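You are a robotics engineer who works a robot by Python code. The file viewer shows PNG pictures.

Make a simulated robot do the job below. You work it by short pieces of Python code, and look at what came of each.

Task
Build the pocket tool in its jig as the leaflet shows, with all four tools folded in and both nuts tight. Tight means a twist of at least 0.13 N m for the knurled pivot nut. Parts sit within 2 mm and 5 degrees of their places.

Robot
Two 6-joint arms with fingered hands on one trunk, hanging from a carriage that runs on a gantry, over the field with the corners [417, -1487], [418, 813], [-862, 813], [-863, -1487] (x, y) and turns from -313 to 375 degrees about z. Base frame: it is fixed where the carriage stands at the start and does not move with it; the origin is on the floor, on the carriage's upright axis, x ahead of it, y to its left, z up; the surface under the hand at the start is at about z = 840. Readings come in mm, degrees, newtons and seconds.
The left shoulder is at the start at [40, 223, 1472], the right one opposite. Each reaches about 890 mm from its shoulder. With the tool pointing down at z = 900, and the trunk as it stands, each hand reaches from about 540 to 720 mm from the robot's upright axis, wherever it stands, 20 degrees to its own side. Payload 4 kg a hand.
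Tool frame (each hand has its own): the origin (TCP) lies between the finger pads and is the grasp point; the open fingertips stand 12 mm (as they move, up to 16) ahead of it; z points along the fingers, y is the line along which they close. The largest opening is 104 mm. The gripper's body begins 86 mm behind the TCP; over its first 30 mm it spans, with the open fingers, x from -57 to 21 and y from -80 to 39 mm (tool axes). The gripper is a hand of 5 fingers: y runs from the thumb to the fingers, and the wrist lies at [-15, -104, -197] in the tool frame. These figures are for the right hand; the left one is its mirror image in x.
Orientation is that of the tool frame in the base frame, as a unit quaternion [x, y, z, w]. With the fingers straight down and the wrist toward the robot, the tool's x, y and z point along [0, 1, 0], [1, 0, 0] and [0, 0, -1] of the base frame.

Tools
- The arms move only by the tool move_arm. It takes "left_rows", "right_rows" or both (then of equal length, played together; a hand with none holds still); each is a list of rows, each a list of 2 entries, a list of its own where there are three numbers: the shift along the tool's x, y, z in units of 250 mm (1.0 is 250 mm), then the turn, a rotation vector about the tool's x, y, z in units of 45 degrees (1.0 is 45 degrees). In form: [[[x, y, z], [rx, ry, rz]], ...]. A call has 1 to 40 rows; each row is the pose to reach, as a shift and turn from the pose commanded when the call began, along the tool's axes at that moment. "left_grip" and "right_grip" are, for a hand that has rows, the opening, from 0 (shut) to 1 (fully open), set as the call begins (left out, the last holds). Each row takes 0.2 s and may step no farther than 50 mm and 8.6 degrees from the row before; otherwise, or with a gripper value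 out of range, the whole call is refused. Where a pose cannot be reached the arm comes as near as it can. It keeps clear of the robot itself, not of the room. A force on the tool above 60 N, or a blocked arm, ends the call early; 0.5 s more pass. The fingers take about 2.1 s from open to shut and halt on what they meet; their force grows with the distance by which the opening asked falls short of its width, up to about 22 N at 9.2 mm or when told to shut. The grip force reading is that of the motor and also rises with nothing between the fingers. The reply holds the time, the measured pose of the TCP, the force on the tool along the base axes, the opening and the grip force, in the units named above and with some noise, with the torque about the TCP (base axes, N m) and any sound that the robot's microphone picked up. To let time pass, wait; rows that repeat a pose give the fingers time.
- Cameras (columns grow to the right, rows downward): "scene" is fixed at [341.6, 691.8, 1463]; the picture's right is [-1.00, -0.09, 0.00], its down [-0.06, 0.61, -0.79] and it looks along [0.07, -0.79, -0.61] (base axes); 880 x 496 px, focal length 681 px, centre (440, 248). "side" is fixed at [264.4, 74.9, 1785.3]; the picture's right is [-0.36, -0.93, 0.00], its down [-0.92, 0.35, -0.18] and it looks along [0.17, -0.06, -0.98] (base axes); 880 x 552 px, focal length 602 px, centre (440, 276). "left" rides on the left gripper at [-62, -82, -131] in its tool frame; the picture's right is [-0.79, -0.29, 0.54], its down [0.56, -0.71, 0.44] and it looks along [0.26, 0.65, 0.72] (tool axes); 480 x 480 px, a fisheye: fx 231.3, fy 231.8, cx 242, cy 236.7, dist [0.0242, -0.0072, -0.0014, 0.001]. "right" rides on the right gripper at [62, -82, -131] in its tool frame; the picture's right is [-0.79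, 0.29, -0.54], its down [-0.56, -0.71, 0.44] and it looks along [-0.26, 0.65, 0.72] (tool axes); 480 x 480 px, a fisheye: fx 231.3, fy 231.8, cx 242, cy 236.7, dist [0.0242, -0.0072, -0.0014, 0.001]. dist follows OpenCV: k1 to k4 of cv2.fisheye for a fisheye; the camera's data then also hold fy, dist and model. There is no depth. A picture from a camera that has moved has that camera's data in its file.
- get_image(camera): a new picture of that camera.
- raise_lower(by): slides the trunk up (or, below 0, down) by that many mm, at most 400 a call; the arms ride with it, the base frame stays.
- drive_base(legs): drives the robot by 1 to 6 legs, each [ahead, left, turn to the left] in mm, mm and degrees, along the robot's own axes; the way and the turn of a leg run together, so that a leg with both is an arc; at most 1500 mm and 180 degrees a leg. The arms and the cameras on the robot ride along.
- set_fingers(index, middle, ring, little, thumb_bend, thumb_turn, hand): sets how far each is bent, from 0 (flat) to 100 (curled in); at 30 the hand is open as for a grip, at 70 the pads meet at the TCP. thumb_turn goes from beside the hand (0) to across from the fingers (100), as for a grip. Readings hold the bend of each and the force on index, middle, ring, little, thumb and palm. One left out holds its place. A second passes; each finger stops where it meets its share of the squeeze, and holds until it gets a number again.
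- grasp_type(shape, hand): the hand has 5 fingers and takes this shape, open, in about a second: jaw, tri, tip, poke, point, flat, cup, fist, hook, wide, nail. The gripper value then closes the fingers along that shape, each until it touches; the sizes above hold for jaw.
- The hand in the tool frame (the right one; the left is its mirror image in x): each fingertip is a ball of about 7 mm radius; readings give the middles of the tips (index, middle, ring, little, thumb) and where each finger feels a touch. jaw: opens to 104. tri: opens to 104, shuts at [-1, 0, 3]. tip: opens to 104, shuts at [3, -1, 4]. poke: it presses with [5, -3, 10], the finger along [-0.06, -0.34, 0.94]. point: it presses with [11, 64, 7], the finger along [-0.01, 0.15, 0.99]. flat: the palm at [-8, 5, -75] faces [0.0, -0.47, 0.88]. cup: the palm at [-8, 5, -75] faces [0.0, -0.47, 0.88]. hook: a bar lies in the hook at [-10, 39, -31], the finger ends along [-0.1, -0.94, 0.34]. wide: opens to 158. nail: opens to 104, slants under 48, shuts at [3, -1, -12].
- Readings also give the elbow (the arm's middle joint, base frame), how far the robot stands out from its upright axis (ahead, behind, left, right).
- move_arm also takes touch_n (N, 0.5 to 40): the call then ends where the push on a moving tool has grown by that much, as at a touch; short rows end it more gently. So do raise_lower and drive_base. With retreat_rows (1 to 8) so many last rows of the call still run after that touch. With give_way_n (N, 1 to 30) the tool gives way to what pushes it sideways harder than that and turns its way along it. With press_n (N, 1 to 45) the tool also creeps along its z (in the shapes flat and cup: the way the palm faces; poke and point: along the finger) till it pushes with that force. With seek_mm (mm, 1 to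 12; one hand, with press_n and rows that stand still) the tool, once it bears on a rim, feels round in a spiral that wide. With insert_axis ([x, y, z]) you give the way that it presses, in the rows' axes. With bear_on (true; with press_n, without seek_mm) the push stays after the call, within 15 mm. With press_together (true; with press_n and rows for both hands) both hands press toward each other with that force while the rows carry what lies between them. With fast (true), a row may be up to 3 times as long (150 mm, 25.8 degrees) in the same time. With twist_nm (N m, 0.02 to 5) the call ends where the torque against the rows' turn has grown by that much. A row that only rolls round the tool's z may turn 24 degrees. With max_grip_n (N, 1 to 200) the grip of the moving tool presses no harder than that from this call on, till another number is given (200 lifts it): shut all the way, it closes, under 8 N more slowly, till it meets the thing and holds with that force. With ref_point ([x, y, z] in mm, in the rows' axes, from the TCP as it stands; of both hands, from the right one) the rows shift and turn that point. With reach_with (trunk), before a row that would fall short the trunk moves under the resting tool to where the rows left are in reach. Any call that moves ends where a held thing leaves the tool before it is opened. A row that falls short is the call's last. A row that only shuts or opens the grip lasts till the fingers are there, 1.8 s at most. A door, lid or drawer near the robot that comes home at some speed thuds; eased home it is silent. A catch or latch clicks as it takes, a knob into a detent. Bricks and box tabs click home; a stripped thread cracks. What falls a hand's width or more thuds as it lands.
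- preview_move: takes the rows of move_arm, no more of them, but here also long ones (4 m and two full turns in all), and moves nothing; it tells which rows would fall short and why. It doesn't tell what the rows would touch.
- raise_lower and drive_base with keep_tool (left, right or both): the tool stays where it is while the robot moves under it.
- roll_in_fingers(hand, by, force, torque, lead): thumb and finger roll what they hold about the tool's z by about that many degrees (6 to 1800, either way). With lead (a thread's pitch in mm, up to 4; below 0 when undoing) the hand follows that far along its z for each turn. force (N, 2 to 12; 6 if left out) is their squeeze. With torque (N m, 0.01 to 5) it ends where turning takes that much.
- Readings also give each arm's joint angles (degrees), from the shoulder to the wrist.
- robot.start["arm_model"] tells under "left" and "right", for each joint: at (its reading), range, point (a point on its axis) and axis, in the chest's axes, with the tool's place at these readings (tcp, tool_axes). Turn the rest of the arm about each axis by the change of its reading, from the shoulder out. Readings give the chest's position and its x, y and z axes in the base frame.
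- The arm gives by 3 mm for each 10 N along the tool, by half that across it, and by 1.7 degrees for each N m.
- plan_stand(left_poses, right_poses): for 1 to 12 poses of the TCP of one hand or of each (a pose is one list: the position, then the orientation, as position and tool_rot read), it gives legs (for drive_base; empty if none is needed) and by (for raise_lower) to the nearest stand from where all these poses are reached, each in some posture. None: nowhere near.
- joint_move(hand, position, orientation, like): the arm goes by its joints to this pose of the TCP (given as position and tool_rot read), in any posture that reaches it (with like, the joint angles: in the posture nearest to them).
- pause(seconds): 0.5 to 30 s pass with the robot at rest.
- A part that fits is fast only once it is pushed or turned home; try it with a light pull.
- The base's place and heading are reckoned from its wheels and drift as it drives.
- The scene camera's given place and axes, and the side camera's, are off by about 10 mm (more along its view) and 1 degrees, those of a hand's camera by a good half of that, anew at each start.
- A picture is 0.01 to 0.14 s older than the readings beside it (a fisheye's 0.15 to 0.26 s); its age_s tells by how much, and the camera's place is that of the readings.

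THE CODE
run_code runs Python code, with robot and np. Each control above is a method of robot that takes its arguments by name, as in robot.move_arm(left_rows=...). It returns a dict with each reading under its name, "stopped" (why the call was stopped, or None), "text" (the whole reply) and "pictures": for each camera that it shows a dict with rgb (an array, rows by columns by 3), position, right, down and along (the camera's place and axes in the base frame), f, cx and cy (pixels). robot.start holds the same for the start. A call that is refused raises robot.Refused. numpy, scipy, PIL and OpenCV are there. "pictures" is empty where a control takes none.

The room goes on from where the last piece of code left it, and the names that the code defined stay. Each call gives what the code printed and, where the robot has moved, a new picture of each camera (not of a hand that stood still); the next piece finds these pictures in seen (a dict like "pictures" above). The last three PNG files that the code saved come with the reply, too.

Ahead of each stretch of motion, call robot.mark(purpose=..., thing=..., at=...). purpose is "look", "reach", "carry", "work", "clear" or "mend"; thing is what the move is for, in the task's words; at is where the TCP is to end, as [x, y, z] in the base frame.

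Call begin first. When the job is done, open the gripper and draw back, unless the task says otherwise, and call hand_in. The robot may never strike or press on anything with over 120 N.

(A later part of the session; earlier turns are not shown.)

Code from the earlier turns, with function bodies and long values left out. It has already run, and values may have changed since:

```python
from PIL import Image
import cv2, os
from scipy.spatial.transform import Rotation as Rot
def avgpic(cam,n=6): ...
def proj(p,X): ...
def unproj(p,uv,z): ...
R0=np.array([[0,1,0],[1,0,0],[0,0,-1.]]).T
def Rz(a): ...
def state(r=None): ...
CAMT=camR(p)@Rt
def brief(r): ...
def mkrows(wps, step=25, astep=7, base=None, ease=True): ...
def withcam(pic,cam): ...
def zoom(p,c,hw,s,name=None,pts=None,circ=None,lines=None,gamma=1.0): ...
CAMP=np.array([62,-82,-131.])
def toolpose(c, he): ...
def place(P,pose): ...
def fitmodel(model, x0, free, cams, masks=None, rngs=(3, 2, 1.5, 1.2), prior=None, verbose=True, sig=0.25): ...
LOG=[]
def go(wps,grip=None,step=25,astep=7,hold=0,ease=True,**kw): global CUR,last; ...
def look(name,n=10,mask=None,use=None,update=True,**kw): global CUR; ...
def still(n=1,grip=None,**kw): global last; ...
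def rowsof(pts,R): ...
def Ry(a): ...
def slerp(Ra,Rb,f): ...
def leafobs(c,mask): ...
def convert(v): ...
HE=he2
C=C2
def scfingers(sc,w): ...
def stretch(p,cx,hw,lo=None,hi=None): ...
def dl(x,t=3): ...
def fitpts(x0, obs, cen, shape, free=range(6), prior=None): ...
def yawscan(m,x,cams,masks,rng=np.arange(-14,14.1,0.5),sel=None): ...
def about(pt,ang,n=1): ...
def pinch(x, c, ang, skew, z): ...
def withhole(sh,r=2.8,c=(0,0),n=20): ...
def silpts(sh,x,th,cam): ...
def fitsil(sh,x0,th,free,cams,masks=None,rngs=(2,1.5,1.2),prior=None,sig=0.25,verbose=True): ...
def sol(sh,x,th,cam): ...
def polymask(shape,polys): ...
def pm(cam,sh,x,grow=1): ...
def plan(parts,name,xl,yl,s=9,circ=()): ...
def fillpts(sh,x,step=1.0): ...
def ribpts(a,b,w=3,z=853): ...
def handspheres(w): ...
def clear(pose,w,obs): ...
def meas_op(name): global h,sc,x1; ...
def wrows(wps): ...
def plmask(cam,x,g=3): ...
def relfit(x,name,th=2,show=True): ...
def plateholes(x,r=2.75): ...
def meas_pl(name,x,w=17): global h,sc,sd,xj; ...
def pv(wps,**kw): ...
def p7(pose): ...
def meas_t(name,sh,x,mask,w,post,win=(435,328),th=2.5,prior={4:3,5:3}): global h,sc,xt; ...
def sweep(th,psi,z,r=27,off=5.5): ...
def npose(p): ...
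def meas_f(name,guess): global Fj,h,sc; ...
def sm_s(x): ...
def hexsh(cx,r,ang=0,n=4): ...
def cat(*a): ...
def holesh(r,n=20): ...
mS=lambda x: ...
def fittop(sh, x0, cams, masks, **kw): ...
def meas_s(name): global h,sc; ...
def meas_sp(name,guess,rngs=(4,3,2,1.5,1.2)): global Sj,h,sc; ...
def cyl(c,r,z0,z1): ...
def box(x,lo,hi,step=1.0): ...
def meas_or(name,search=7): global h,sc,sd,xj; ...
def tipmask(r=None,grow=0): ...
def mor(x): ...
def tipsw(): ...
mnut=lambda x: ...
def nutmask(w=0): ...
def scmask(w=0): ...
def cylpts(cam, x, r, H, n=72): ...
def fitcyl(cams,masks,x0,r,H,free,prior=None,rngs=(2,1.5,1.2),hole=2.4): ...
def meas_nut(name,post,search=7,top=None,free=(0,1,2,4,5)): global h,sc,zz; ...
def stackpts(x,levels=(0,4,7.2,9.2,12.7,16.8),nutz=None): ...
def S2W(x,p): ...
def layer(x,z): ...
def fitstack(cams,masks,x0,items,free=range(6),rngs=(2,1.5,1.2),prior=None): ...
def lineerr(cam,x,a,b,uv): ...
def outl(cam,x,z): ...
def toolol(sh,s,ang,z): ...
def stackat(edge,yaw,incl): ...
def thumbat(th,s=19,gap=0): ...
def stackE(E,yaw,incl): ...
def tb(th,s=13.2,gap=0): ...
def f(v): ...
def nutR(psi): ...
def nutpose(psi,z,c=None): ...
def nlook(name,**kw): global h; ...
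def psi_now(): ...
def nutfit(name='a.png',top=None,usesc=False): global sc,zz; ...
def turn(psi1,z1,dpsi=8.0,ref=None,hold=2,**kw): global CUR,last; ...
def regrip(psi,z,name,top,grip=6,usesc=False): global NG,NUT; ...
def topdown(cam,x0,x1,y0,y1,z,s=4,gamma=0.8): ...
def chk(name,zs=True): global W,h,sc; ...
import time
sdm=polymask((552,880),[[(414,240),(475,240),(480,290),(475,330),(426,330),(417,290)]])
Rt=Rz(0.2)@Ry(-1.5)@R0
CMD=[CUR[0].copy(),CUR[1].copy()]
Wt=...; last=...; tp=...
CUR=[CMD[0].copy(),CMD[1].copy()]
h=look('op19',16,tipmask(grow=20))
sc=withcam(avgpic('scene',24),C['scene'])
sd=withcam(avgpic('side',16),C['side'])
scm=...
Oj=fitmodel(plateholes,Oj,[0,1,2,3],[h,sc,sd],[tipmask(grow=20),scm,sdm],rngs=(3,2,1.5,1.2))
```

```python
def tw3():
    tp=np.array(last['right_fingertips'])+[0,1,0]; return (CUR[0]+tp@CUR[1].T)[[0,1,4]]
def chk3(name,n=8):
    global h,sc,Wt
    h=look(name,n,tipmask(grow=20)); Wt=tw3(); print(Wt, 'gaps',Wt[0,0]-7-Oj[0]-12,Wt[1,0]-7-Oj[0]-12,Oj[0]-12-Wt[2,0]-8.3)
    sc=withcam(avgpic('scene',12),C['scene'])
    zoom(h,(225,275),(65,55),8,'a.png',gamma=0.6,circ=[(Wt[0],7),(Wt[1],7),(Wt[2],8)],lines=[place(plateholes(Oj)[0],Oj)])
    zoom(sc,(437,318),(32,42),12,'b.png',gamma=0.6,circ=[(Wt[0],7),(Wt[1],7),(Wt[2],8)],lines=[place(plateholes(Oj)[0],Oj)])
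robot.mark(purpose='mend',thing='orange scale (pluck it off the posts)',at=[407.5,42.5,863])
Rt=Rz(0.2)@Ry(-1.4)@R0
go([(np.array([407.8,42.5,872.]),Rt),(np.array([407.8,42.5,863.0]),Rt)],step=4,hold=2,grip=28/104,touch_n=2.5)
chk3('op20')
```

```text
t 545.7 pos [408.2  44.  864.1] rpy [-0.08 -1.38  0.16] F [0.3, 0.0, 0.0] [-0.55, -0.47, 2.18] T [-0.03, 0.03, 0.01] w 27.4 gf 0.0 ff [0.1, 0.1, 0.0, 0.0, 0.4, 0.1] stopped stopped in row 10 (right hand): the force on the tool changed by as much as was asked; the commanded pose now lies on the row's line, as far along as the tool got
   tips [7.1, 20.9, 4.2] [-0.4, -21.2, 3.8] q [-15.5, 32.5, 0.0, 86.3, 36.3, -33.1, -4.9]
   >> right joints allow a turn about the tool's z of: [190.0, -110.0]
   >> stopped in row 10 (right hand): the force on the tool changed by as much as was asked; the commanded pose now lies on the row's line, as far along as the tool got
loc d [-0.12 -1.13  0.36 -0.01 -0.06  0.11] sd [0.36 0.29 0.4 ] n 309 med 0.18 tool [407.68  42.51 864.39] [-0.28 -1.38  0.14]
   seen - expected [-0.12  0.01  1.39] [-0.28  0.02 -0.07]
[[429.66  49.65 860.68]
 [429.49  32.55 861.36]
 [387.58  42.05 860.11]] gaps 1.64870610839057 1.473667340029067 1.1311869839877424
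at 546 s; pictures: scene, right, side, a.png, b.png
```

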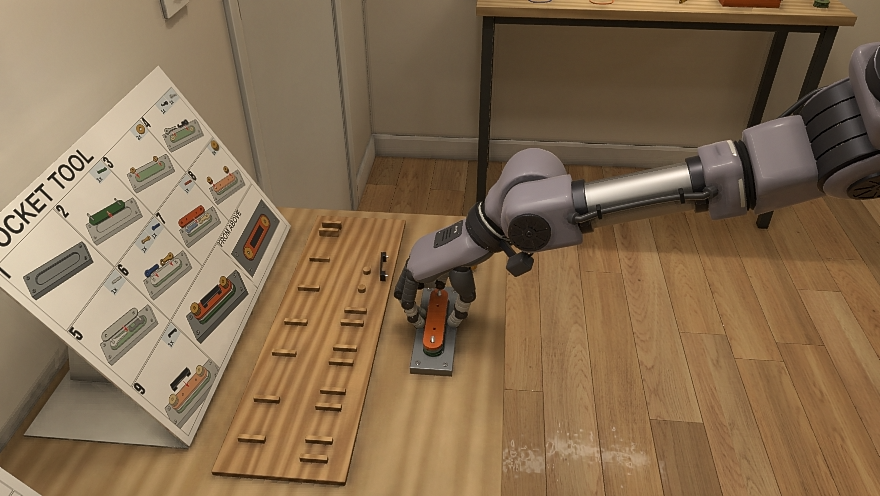

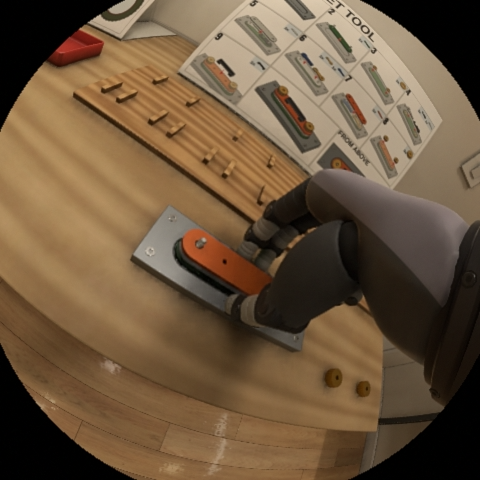

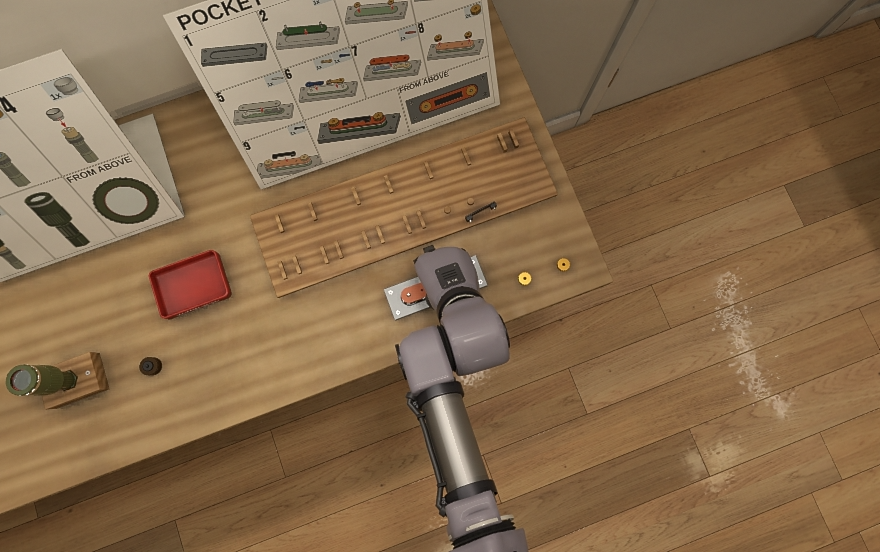

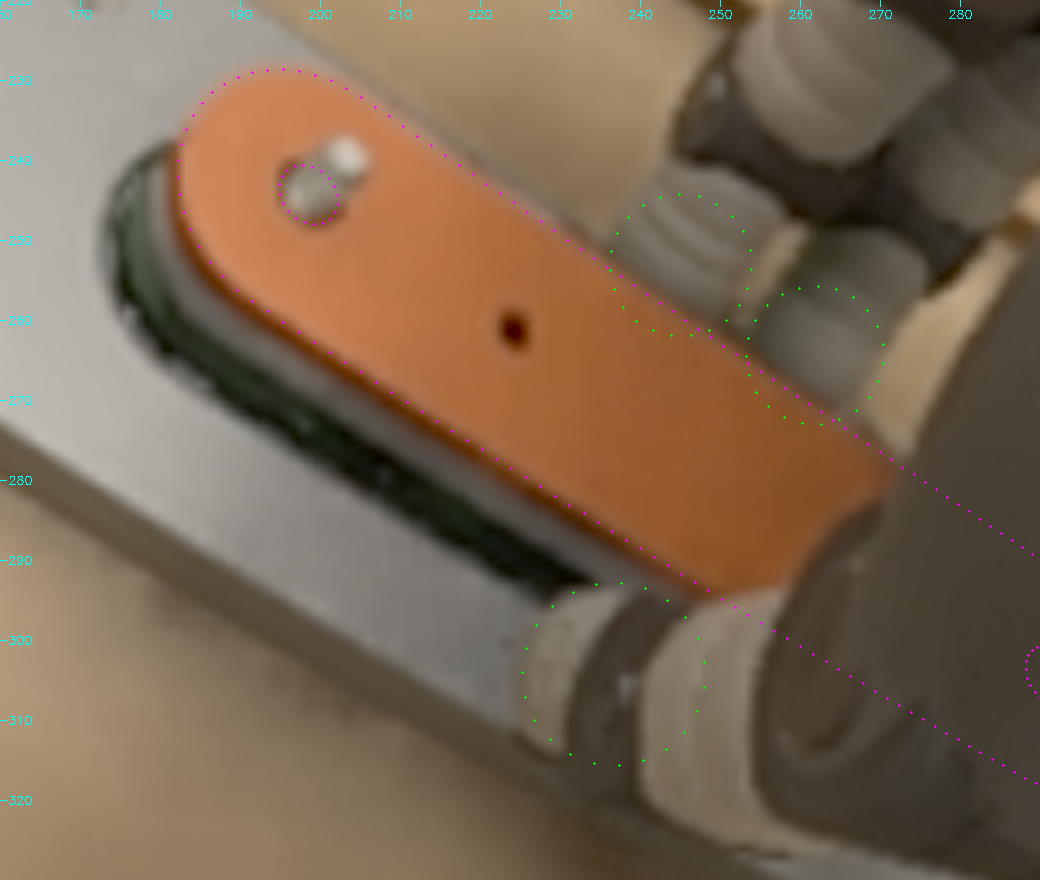

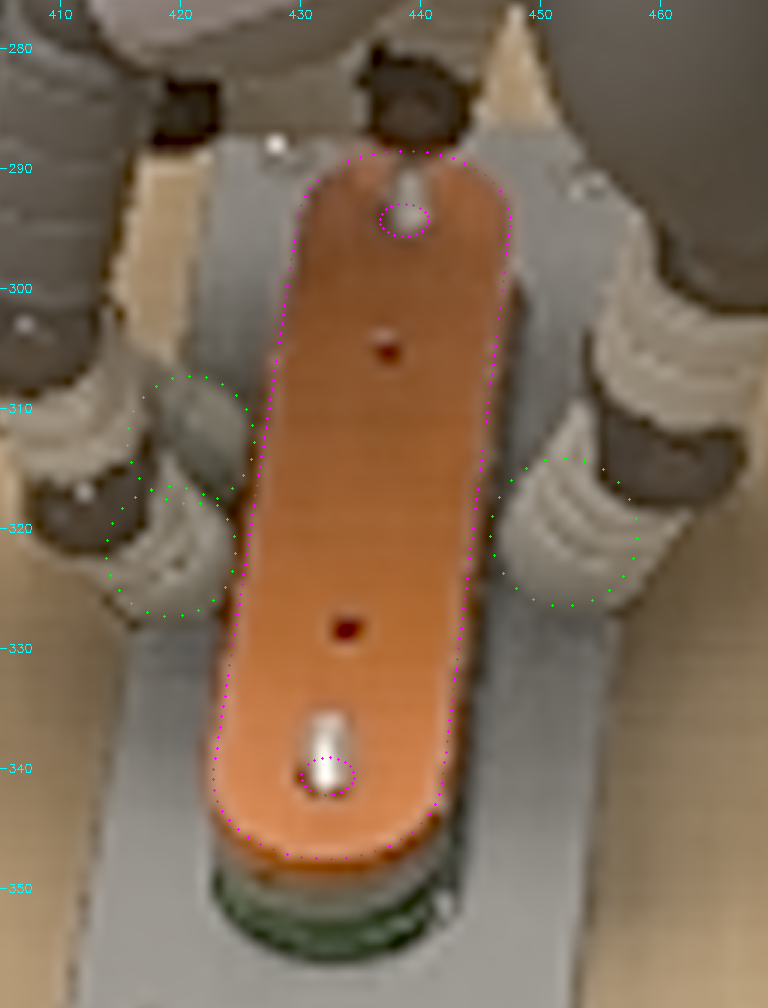

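```python
p0=CUR[0].copy()
last=robot.move_arm(right_rows=rowsof([p0+[0,0,z] for z in (5.5,10,10,10)],CUR[1]),right_grip=18.5/104,max_grip_n=200); brief(last); print(last.get('right_touch'))
CUR[0]=p0+[0,0,10]; CMD=[CUR[0].copy(),CUR[1].copy()]
chk3('op21')
```

```text
t 547.0 pos [407.9  43.9 873.6] rpy [-0.08 -1.38  0.16] F [-0.1, -0.1, 0.5] [-0.32, -0.23, 1.24] T [-0.01, -0.02, 0.0] w 17.6 gf 1.9 ff [0.1, 0.0, 0.0, 0.0, 0.1, 0.1] stopped None
   tips [7.0, 12.9, 3.8] [0.4, -11.0, 1.9] q [-16.6, 33.6, 0.0, 88.5, 35.6, -33.7, -2.7]
   >> right joints allow a turn about the tool's z of: [190.0, -140.0]
None
loc d [ 0.61  0.12  0.71 -0.   -0.04  0.08] sd [0.37 0.31 0.38] n 316 med 0.11 tool [406.98  42.43 874.65] [-0.24 -1.31  0.14]
   seen - expected [-0.7  -0.08  0.26] [0.04 0.07 0.  ]
[[420.95  49.45 871.14]
 [422.58  32.65 871.54]
 [397.02  42.8  872.52]] gaps -7.063095493708204 -5.4315414288448665 -8.311951628605687
at 549 s; pictures: scene, right, side, a.png, b.png
```

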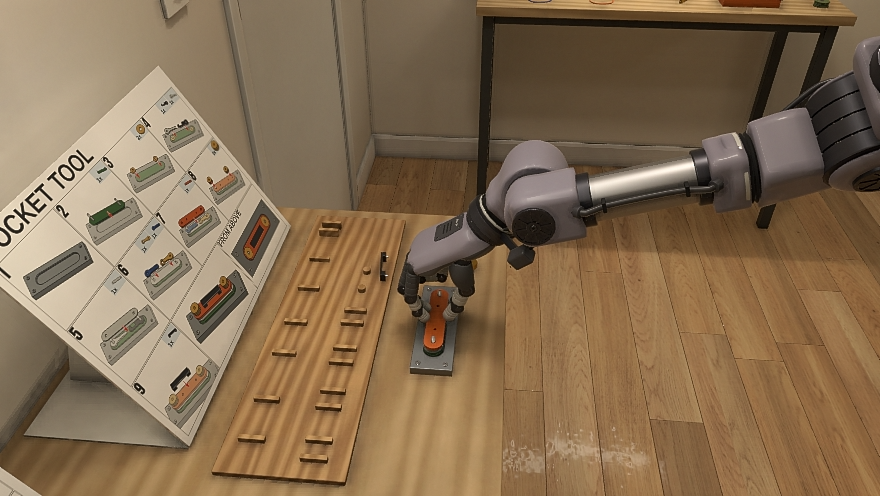

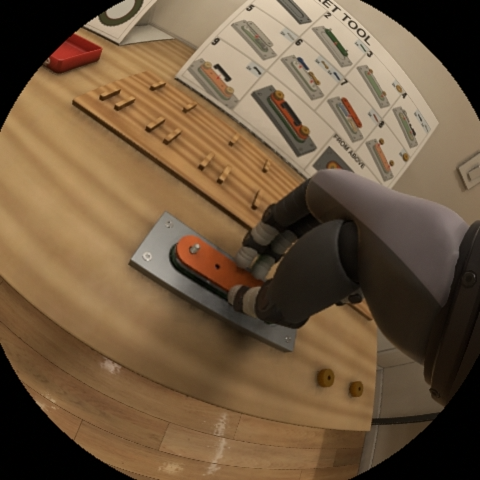

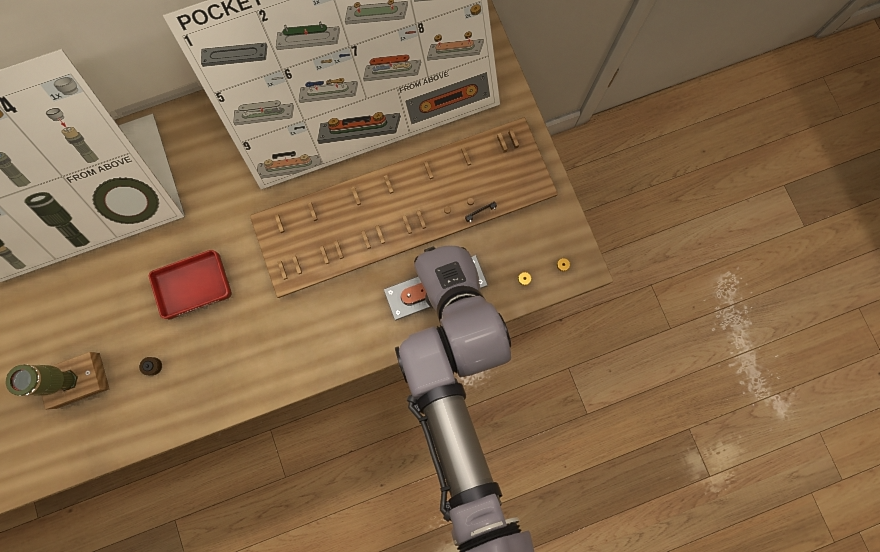

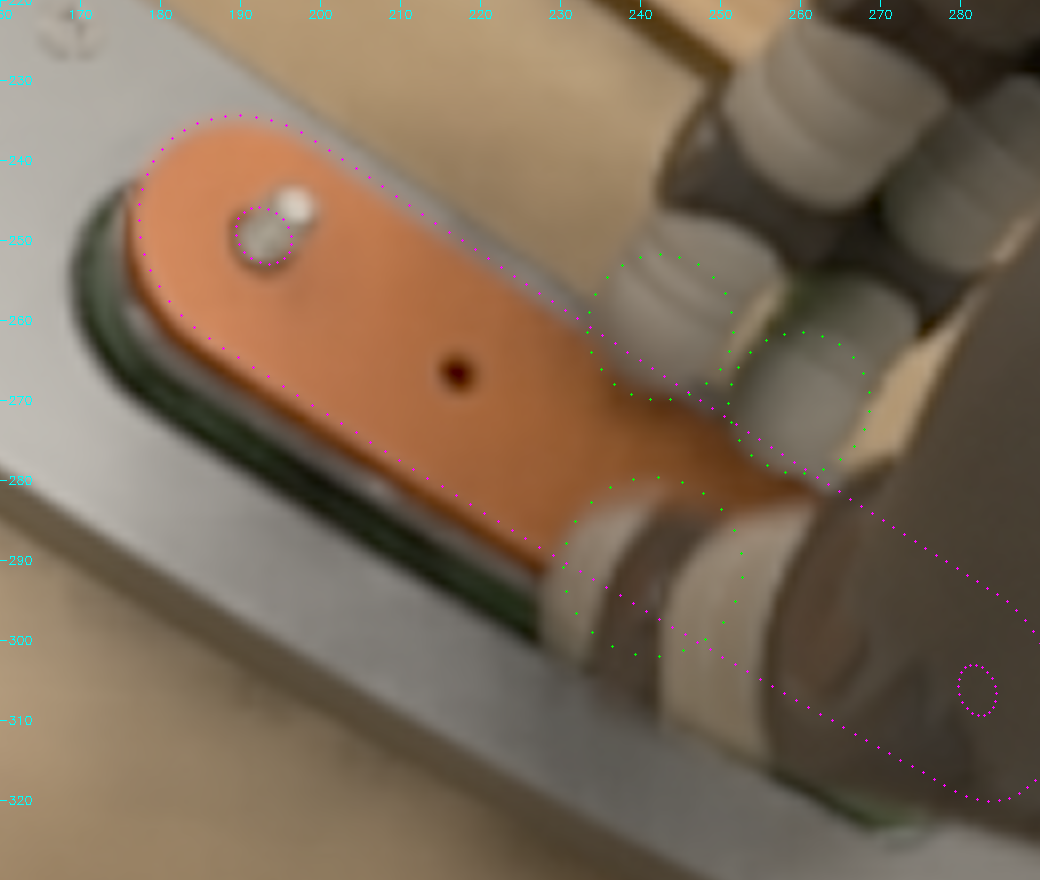

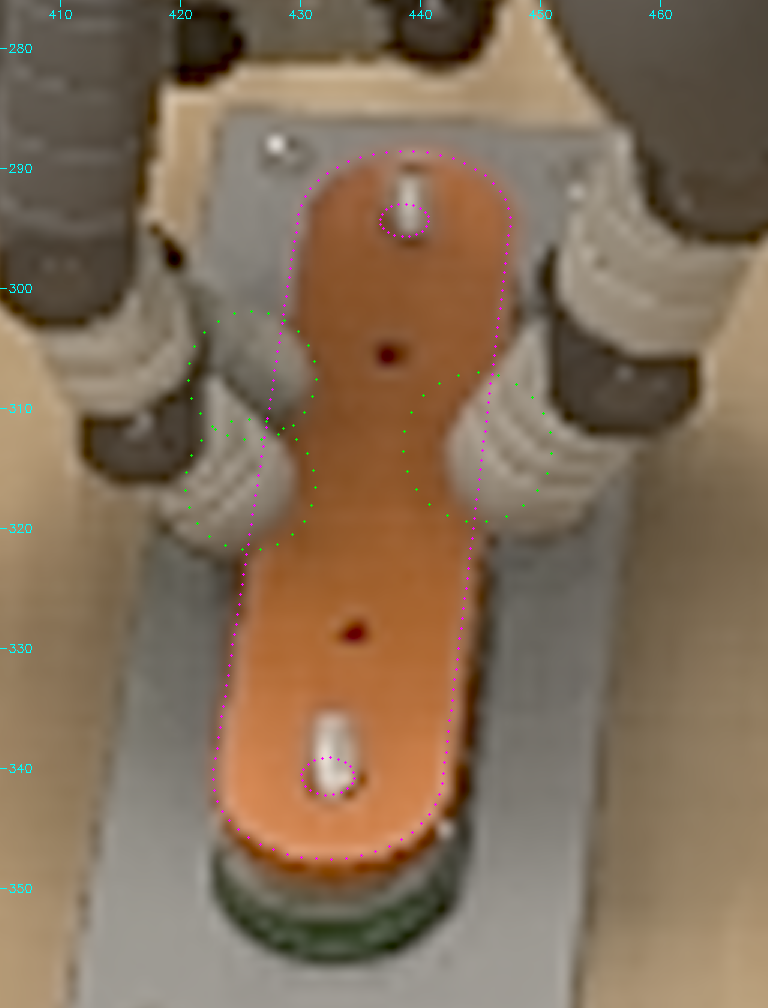

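```python
CUR=[CMD[0].copy(),CMD[1].copy()]
robot.mark(purpose='clear',thing='orange scale',at=[407,42,900])
go([(CUR[0]+[0,0,25],CUR[1])],step=10,hold=2)
h=look('op22',12,tipmask(grow=20)); sc=withcam(avgpic('scene',16),C['scene']); sd=withcam(avgpic('side',16),C['side'])
Oj=fitmodel(plateholes,Oj,[0,1,2,3],[h,sc,sd],[tipmask(grow=20),scm,sdm],rngs=(3,2,1.5,1.2))
print(HE)
print('table edge',unproj(sd,np.array([[300,402],[380,374],[540,309],[608,284]],float),840.7), unproj(sc,np.array([[502,480],[503,400],[503,330]],float),840.7))
Image.fromarray(topdown(sd,300,480,-220,160,840.7,s=3)).save('a.png')
print(json.dumps(robot.start['arm_model']['right'])[:1800] if 'json' in globals() else robot.start['arm_model']['right'])
```

```text
t 549.6 pos [407.6  45.  877.9] rpy [-0.   -1.46  0.16] F [-0.5, -0.9, -0.2]  T [0.02, 0.0, 0.03] w 21.3 gf 0.1 ff [0.0, 0.0, 0.0, 0.1, 0.1, 0.1] stopped stopped in row 3 (right hand): the held thing left the tool; the commanded pose is now the measured one
   tips [7.8, 16.9, 4.5] [0.1, -17.0, 1.8] q [-17.1, 34.1, 0.0, 89.5, 35.3, -34.0, -1.7]
   >> right joints allow a turn about the tool's z of: [180.0, -150.0]
   >> stopped in row 3 (right hand): the held thing left the tool; the commanded pose is now the measured one
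loc d [ 1.38 -0.31 -1.7   0.01 -0.06  0.1 ] sd [0.39 0.33 0.39] n 321 med 0.14 tool [406.67  41.8  880.26] [-0.18 -1.41  0.17]
   seen - expected [ -1.01  -0.71 -19.13] [ 0.1  -0.03  0.04]
fit [408.18  42.38 865.09  90.2    0.     0.    88.14  11.96] sd [0.07 0.08 0.12 0.1 ] [(76, 0.1), (180, 0.28), (64, 0.19)]
[-3.5   0.6  -3.51  0.97 -0.29  0.4 ]
table edge [[ 314.22  299.81  840.7 ]
 [ 311.06  169.89  840.7 ]
 [ 317.84 -101.47  840.7 ]
 [ 316.89 -218.15  840.7 ]] [[316.79 260.89 840.7 ]
 [317.89 152.34 840.7 ]
 [320.25  33.78 840.7 ]]
{'at': [18.33, -10.06, 0.0, 80.22, -10.83, -61.7, 1.93], 'range': [[-66.0, 170.0], [-23.0, 147.0], [0.0, 0.0], [2.0, 144.0], [-164.0, 164.0], [-115.0, 115.0], [-172.0, 172.0]], 'point': [[40.0, -152.3, 0.0], [40.0, -223.0, 0.0], [72.0, -205.0, -96.5], [175.3, -162.9, -312.1], [277.3, -154.7, -326.7], [486.5, -211.0, -293.7], [519.6, -211.0, -337.6]], 'axis': [[0.0, -1.0, 0.0], [-0.9493, 0.0, -0.3145], [0.0, 0.0, 0.0], [0.0549, -0.9846, -0.1658], [0.9881, 0.0297, 0.1511], [0.0269, -0.9994, 0.0202], [0.6019, 0.0001, -0.7986]], 'slides': [False, False, False, False, False, False, False], 'tcp': [591.0, -196.0, -490.9], 'tool_axes': [[0.0, 1.0, 0.0001], [1.0, 0.0, 0.0001], [0.0001, 0.0001, -1.0]]}
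at 550 s; pictures: scene, right, side, a.png
```

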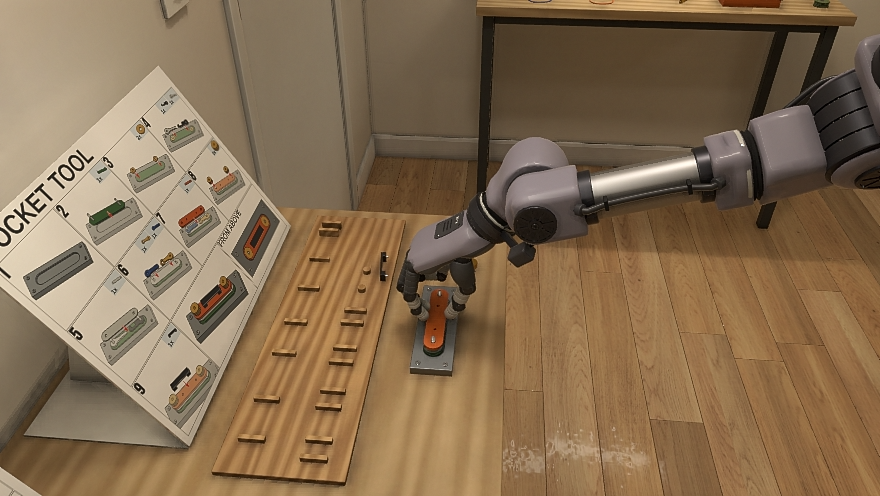

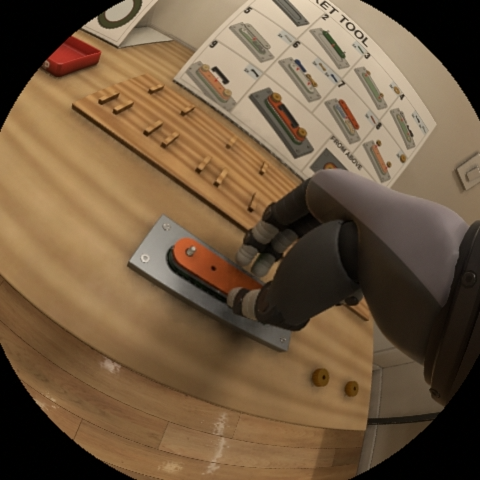

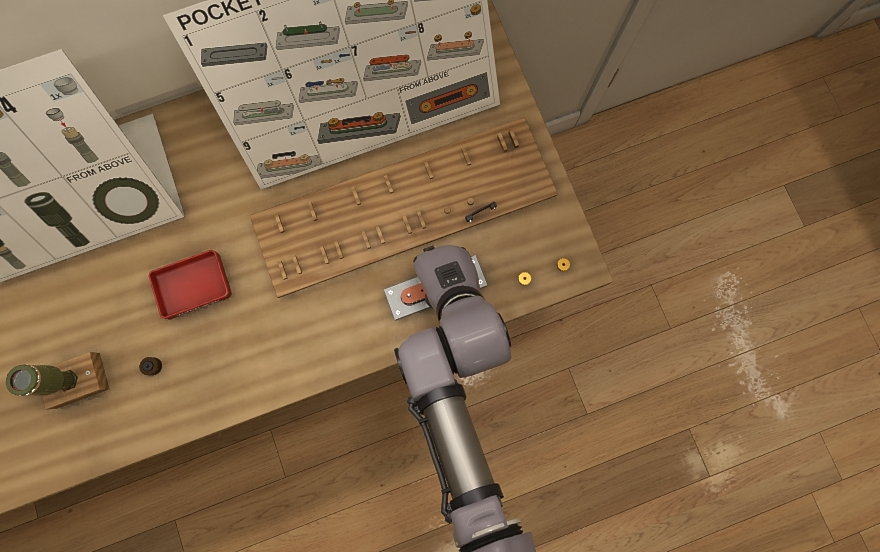

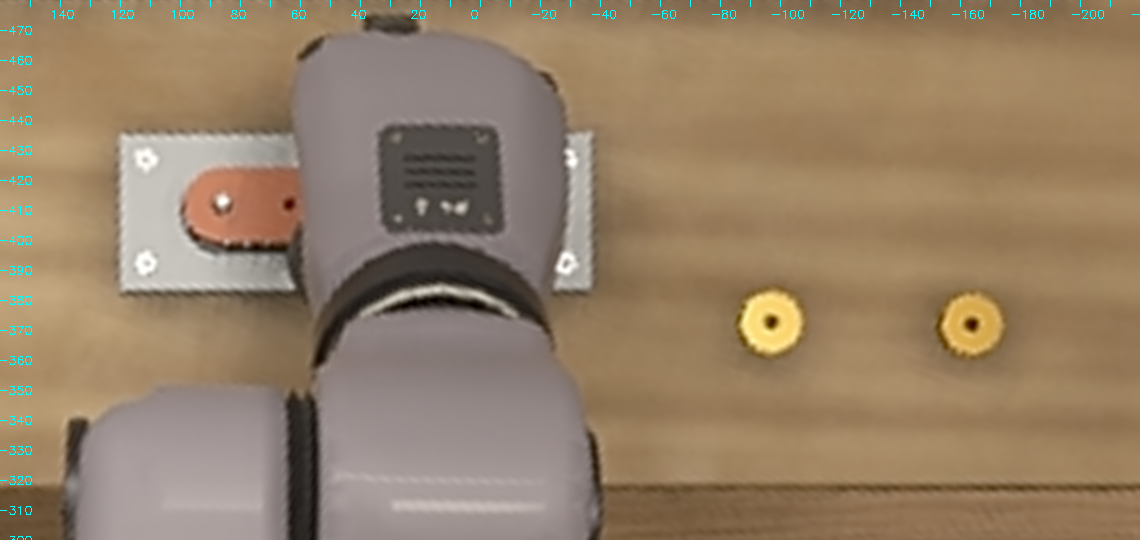

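```python
robot.mark(purpose='look',thing='orange scale (one-sided touch)',at=[383,42,877])
go([(np.array([400,42.5,884.]),Rt),(np.array([383.5,42.5,881.]),Rt)],step=8,grip=34/104,hold=1)
p0=CUR[0].copy()
last=robot.move_arm(right_rows=rowsof([p0-[0,0,0.8*k] for k in range(1,12)],CUR[1]),touch_n=2.5); brief(last); print(last.get('right_touch'))
for i in range(3):
    t0=time.time(); r=robot.pause(seconds=0.5)
    print(r['time'],r['right_position'],r['right_ft_force'],r.get('right_mean force'),r['right_wrist_torque'],r['right_finger forces'],r['right_fingertips'][:2],r.get('right_touch'),round(time.time()-t0,1))
last=r; chk3('op23')
```

```text
t 551.0 pos [384.2  44.5 879. ] rpy [-0.08 -1.38  0.16] F [0.9, -0.1, -0.6]  T [0.02, 0.03, -0.03] w 35.7 gf 0.0 ff [0.1, 0.0, 0.0, 0.1, 0.1, 0.0] stopped None
   tips [8.2, 24.0, 4.4] [-0.1, -24.4, 2.7] q [-21.8, 35.8, 0.0, 92.4, 34.2, -31.7, 1.4]
   >> right joints allow a turn about the tool's z of: [180.0, -150.0]
t 553.0 pos [385.3  43.3 875.5] rpy [-0.   -1.46  0.16] F [-0.3, -0.3, 3.2]  T [-0.01, -0.1, -0.01] w 33.7 gf 0.0 ff [0.0, 0.0, 0.0, 0.1, 0.0, 0.1] stopped stopped in row 8 (right hand): the force on the tool changed by as much as was asked; the commanded pose now lies on the row's line, as far along as the tool got
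   tips [8.2, 24.0, 4.4] [-0.5, -25.0, 2.9] q [-21.2, 35.2, 0.0, 91.4, 34.7, -31.4, 0.3]
   >> right joints allow a turn about the tool's z of: [180.0, -150.0]
   >> stopped in row 8 (right hand): the force on the tool changed by as much as was asked; the commanded pose now lies on the row's line, as far along as the tool got
None
553.6 [385.3, 43.3, 875.5] [0.7, -0.4, 0.3] [0.41, 0.03, 1.23] [0.04, 0.02, -0.02] [0.1, 0.0, 0.0, 0.0, 0.0, 0.1] [[8.2, 24.0, 4.4], [-9.1, 23.1, 4.5]] None 13.1
554.2 [385.3, 43.3, 875.5] [0.1, -0.2, 2.1] [-0.03, -0.29, 0.9] [0.03, -0.03, -0.05] [0.1, 0.0, 0.0, 0.0, 0.0, 0.0] [[8.2, 24.0, 4.4], [-9.1, 23.1, 4.5]] None 13.8
554.8 [385.3, 43.3, 875.5] [0.2, 0.7, 0.5] [-0.24, -0.21, 1.17] [-0.02, -0.05, 0.03] [0.0, 0.0, 0.1, 0.0, 0.1, 0.0] [[8.2, 24.0, 4.4], [-9.1, 23.1, 4.5]] None 13.5
loc d [-0.78 -1.12  0.73 -0.   -0.04  0.01] sd [0.42 0.33 0.53] n 303 med 0.15 tool [385.15  43.2  875.75] [-0.14 -1.41  0.18]
   seen - expected [ 1.65  0.7  -5.25] [-0.14 -0.01 -0.02]
[[410.23  51.47 871.95]
 [409.39  34.17 871.87]
 [361.23  42.61 872.26]] gaps -16.948912973533254 -17.79203742107859 26.647724925287445
at 555 s; pictures: scene, right, side, a.png, b.png
```

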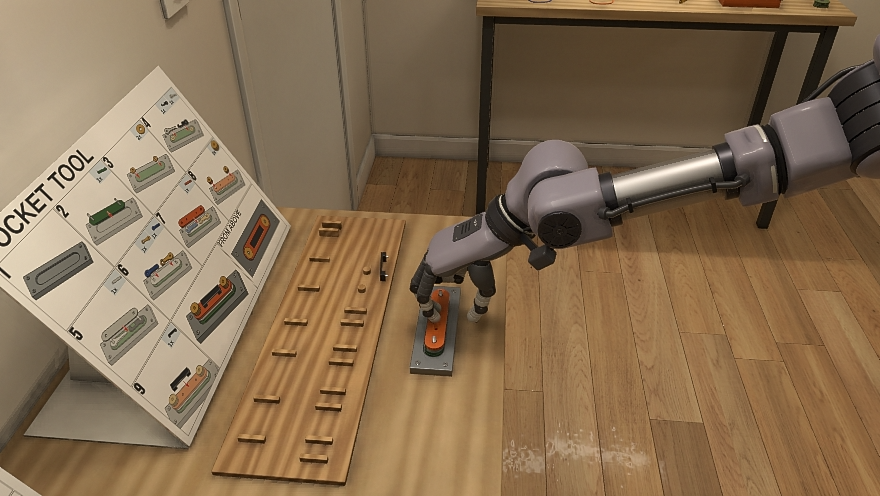

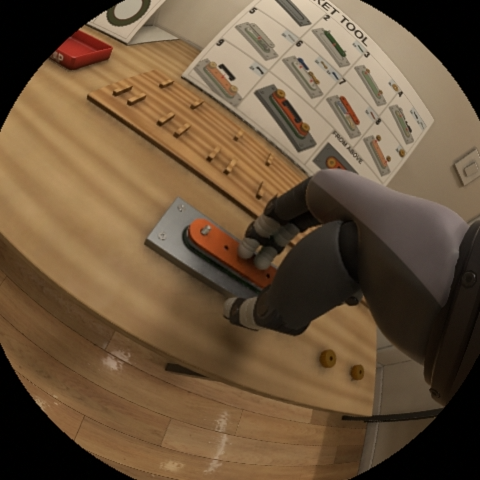

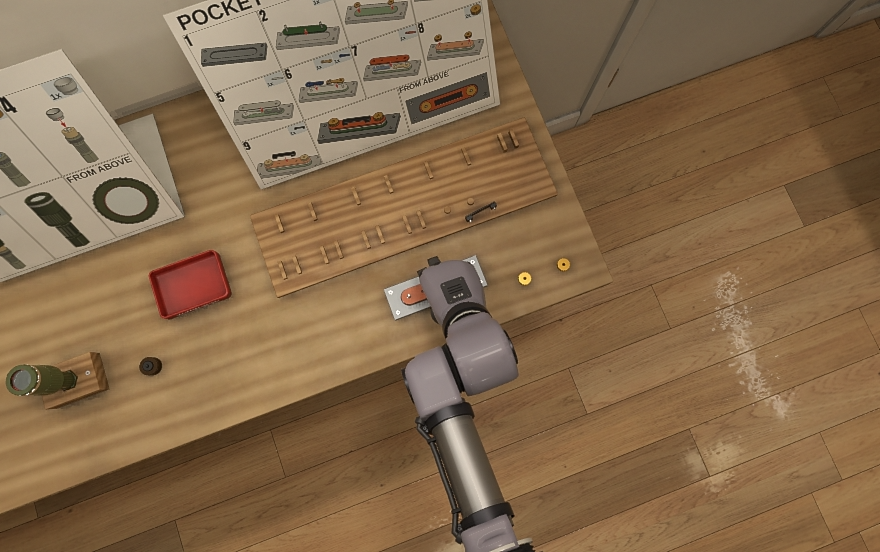

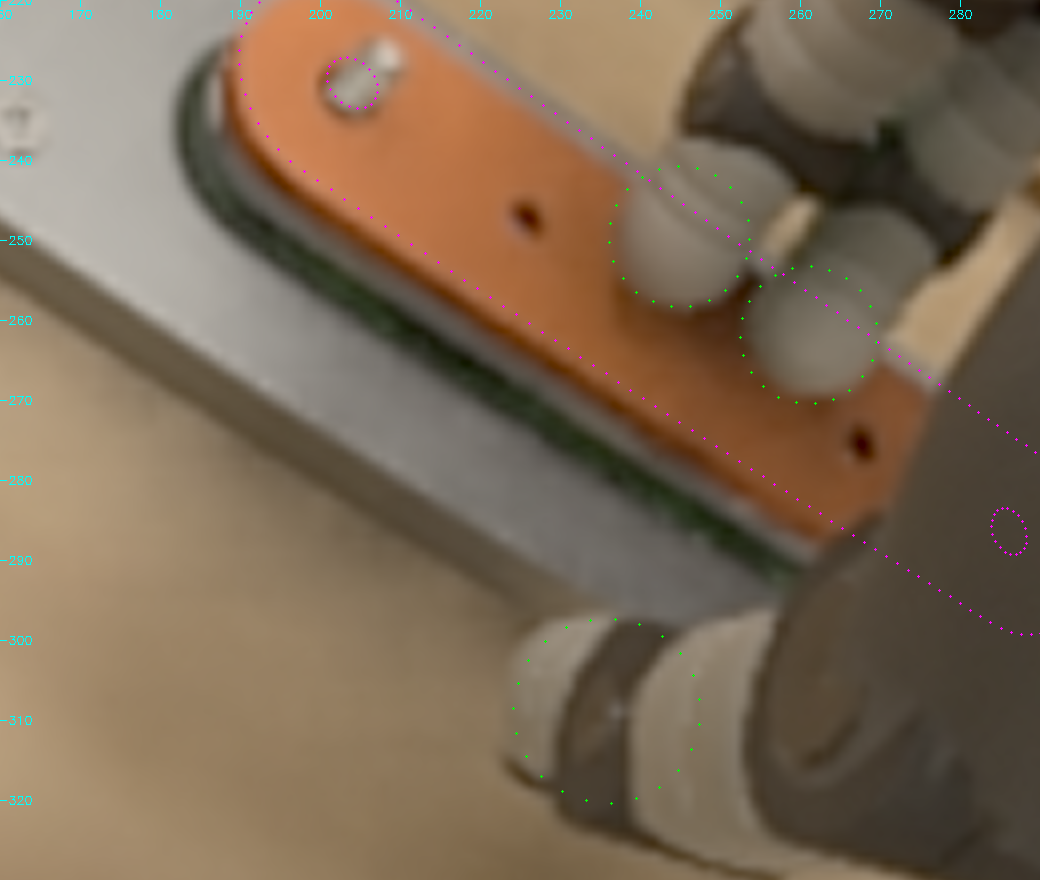

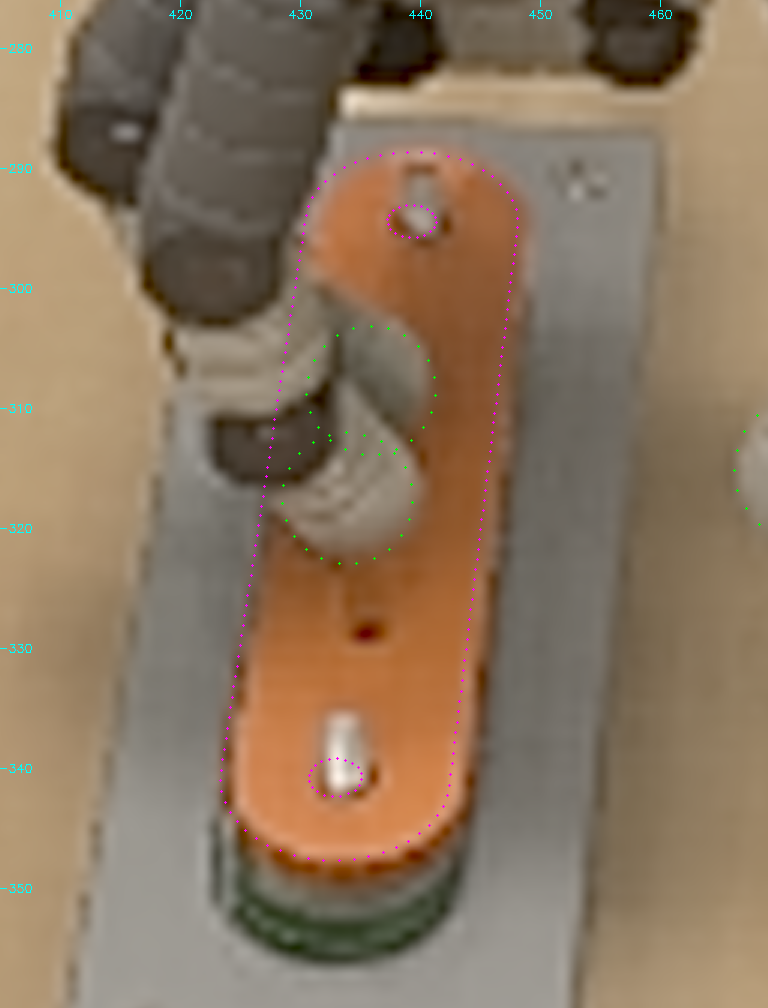

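```python
from scipy.optimize import minimize, least_squares
AM=robot.start['arm_model']['right']; Q0=np.array(AM['at']); QP=np.array(AM['point']); QA=np.array(AM['axis']); QR=np.array(AM['range'])
def fk(q,r=None):
    r=r or last
    R=np.eye(3); t=np.zeros(3); pts=[]
    for i in range(7):
        pts.append(R@QP[i]+t)
        if i==2: continue
        Ri=Rot.from_rotvec(QA[i]/np.linalg.norm(QA[i])*np.radians(q[i]-Q0[i])).as_matrix()
        t=R@(QP[i]-Ri@QP[i])+t; R=R@Ri
    Rc=np.array(r['chest axes']).T; pc=np.array(r['chest position'])
    return pc+Rc@(R@np.array(AM['tcp'])+t), Rc@R@np.array(AM['tool_axes']).T, pc+np.array(pts)@Rc.T
qn=np.array(last['right_joint angles']); p_,R_,J_=fk(qn); print(p_,state()[0],np.degrees(Rot.from_matrix(R_@state()[1].T).as_rotvec())); print(J_)
def ik(p,R,q0):
    idx=[0,1,3,4,5,6]
    def f(z):
        q=np.zeros(7); q[idx]=z; a,b,_=fk(q); return np.r_[a-p,3*np.degrees(Rot.from_matrix(b@R.T).as_rotvec())]
    s=least_squares(f,np.clip(np.array(q0,float)[idx],QR[idx,0]+1,QR[idx,1]-1),bounds=(QR[idx,0],QR[idx,1])); q=np.zeros(7); q[idx]=s.x; return q,np.abs(s.fun).max()
HS=[((8,24,4),10),((-10,24,4),10),((0,-25,3),12),((8,38,-22),14),((-10,38,-22),14),((10,36,-55),15),((0,30,-85),24),((-35,25,-70),28),((0,-38,-22),15),((5,-45,-55),18),((5,-42,-95),24),((-15,0,-95),44),((-15,-25,-130),44),((-15,-60,-165),46),((-15,-104,-197),55),((62,-82,-131),22)]
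def obsdist(X):
    # distance to table slab, jig+stack, board
    def bx(lo,hi): return np.linalg.norm(np.maximum(0,np.maximum(np.array(lo)-X,X-np.array(hi))),axis=-1)
    return np.minimum.reduce([bx([317,-220,700],[900,900,840.7]),bx([382,-36,840],[434,120,850.5]),bx([395,-15,840],[422,99,873]),bx([481,-190,840],[630,290,862]),bx([360,-172,840],[383,-85,852]),bx([640,-220,840],[900,300,1150])])
def clearq(q):
    p,R,J=fk(q); X=np.array([p+R@np.array(c) for c,r in HS]); rr=np.array([r for c,r in HS],float)
    fa=np.array([J[4]+(J[5]-J[4])*f for f in (0,.3,.6,1)]); X=np.vstack([X,fa,J[6][None]]); rr=np.r_[rr,60,50,50,60,50]
    return obsdist(X)-rr
def camat(p,R):
    c=dict(C['op23']); Rn=R@CAMT.T; return c
print(CAMP,CAMT)
def toolcam(p,R):
    c0=C['op23']; tp,tR=toolpose(c0,HE); c=dict(c0); dR=R@tR.T
    c['position']=p+dR@(c0['position']-tp)
    for k in ('right','down','along'): c[k]=dR@np.array(c0[k])
    return c
c=toolcam(*CUR); print(c['position'],C['op23']['position'])
free=~(tipmask(grow=30)); DT=cv2.distanceTransform(free.astype(np.uint8),cv2.DIST_L2,5)
from scipy.ndimage import map_coordinates
TP=np.array([[396,y,z] for y in (10,42,75) for z in (850,862)],float)
def solve(cw,seed):
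    idx=[0,1,3,4,5,6]
    def f(z):
        q=np.zeros(7); q[idx]=z; p,R,J=fk(q); c=toolcam(p,R); U=proj(c,TP)
        d=map_coordinates(DT,[np.clip(U[:,1],0,479),np.clip(U[:,0],0,479)],order=1); rad=np.hypot(U[:,0]-242,U[:,1]-237)
        return np.r_[(c['position']-cw)*3,np.maximum(0,14-clearq(q))*2,np.maximum(0,15-d),np.maximum(0,rad-175)*0.7,(q-qn)[idx]*0.05,np.maximum(0,8-np.minimum(q-QR[:,0],QR[:,1]-q))[idx]]
    s=least_squares(f,seed,bounds=(QR[idx,0],QR[idx,1])); q=np.zeros(7); q[idx]=s.x; return s.cost,q
rng=np.random.default_rng(0); SOL={}
for cw in ([296,95,857],[296,-10,857]):
    out=[solve(np.array(cw,float),np.clip(qn[[0,1,3,4,5,6]]+rng.normal(0,1,6)*[10,10,15,40,30,50]*(k>0),QR[[0,1,3,4,5,6],0]+2,QR[[0,1,3,4,5,6],1]-2)) for k in range(10)]
    out.sort(key=lambda o:o[0])
    for cost,q in out[:3]:
        p,R,J=fk(q); c=toolcam(p,R); print(cw,round(cost,1),q,'tcp',p,'z',R[:,2],'clear',clearq(q).min().round(1),'uv',proj(c,[396,42,856]))
    SOL[cw[1]]=out[0][1]
```

```text
[385.06  44.02 874.67] [385.3  43.3 875.5] [ 0.01 -0.08 -0.03]
[[  69.32  375.51 1471.2 ]
 [  68.64  304.81 1471.2 ]
 [  37.58  245.56 1392.55]
 [  -6.73  107.17 1198.1 ]
 [  77.65   90.31 1140.83]
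 [ 275.34   28.77 1069.  ]
 [ 309.61   28.85 1026.01]]
[  62.  -82. -131.] [[-0.79  0.29 -0.54]
 [-0.56 -0.7   0.44]
 [-0.26  0.65  0.72]]
[ 296.01  108.56 1004.83] [ 296.02  108.57 1004.8 ]
[296, 95, 857] 75.9 [-10.16  17.54   0.    50.68  28.1   68.71 -37.17] tcp [402.31  -5.2  943.44] z [ 0.76 -0.63 -0.16] clear 9.5 uv [106.33 283.12]
[296, 95, 857] 75.9 [-10.16  17.54   0.    50.68  28.1   68.71 -37.16] tcp [402.31  -5.2  943.44] z [ 0.76 -0.63 -0.16] clear 9.5 uv [106.34 283.13]
[296, 95, 857] 75.9 [-10.16  17.54   0.    50.68  28.1   68.71 -37.17] tcp [402.32  -5.19 943.44] z [ 0.76 -0.63 -0.16] clear 9.5 uv [106.33 283.13]
[296, -10, 857] 101.5 [  2.48  24.76   0.    21.33  -6.7   86.79 -50.55] tcp [429.8   -0.8  960.96] z [ 0.92 -0.39  0.11] clear 9.1 uv [141.99 134.01]
[296, -10, 857] 101.5 [  2.48  24.76   0.    21.33  -6.7   86.79 -50.55] tcp [429.8   -0.8  960.95] z [ 0.92 -0.39  0.11] clear 9.1 uv [141.99 134.01]
[296, -10, 857] 101.5 [  2.47  24.76   0.    21.33  -6.69  86.79 -50.55] tcp [429.8   -0.8  960.95] z [ 0.92 -0.39  0.11] clear 9.1 uv [142. 134.]
at 555 s; pictures: none, as the robot has not moved
```

```python
qf=SOL[95]; pf,Rf,Jf=fk(qf); print(clearq(qf).round(0)); print(Jf)
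wps=[(CUR[0]+[0,0,30],CUR[1]),(np.array([392,25,965.]),slerp(CUR[1],Rf,0.45)),(pf+[-3,0,50],slerp(CUR[1],Rf,0.92)),(pf+[0,0,30],Rf)]
rows=mkrows(wps,25,7,base=CUR); print(len(rows))
q=qn.copy(); mins=[]
for r_ in rows:
    p=CUR[0]+CUR[1]@np.array(r_[0])*250; R=CUR[1]@Rot.from_rotvec(np.radians(np.array(r_[1])*45)).as_matrix()
    q,e=ik(p,R,q); cl=clearq(q); mins.append((round(e,1),int(cl.argmin()),round(cl.min()),q.round(0).tolist()))
for m in mins: print(m)
print(robot.preview_move(right_rows=rows)['text'][:600])
```

```text
[ 75.  85.  37.  87.  97.  89.  93. 103.  35.  48.  57.  74.  71.  69.  76.   9. 257. 210. 153.  71.  54.]
[[  69.32  375.51 1471.2 ]
 [  68.64  304.81 1471.2 ]
 [  51.    273.82 1374.3 ]
 [  39.58  201.35 1142.91]
 [  81.2   175.04 1052.02]
 [ 198.5    74.28  896.74]
 [ 246.76   57.52  917.07]]
14
(np.float64(0.0), 0, 1, [-23.0, 37.0, 0.0, 94.0, 34.0, -32.0, 3.0])
(np.float64(0.0), 0, 23, [-25.0, 39.0, 0.0, 98.0, 30.0, -31.0, 9.0])
(np.float64(0.0), 0, 36, [-28.0, 38.0, 0.0, 98.0, 17.0, -24.0, 18.0])
(np.float64(0.0), 2, 46, [-31.0, 37.0, 0.0, 97.0, -2.0, -17.0, 32.0])
(np.float64(0.0), 2, 53, [-33.0, 41.0, 0.0, 88.0, -60.0, -8.0, 92.0])
(np.float64(0.0), 2, 60, [-34.0, 45.0, 0.0, 86.0, -90.0, -14.0, 124.0])
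(np.float64(0.0), 2, 68, [-35.0, 45.0, 0.0, 86.0, -100.0, -20.0, 131.0])
(np.float64(0.0), 2, 71, [-34.0, 43.0, 0.0, 84.0, -109.0, -27.0, 137.0])
(np.float64(0.0), 2, 74, [-33.0, 41.0, 0.0, 81.0, -116.0, -33.0, 140.0])
(np.float64(0.0), 2, 77, [-31.0, 39.0, 0.0, 77.0, -123.0, -40.0, 143.0])
(np.float64(0.0), 2, 81, [-29.0, 37.0, 0.0, 73.0, -128.0, -47.0, 145.0])
(np.float64(0.0), 15, 81, [-25.0, 36.0, 0.0, 67.0, -133.0, -55.0, 147.0])
(np.float64(0.0), 15, 55, [-20.0, 33.0, 0.0, 58.0, -140.0, -64.0, 150.0])
(np.float64(0.0), 15, 35, [-15.0, 30.0, 0.0, 50.0, -144.0, -70.0, 152.0])
right hand would fall short: row 5, 6, 7 (row 5: the arm can't take that pose from this posture; short by 3.0 mm and 2.0 degrees; another posture of the arm reaches the last pose; with reach_with the robot looks for a place from which the rows are in reach)
right fingertips at the last pose, as now bent (base frame): [[419.0, 7.0, 988.0], [410.0, -6.0, 998.0], [343.0, 10.0, 989.0], [330.0, 2.0, 997.0], [392.0, -14.0, 952.0]]
at 555 s; pictures: scene, side
```

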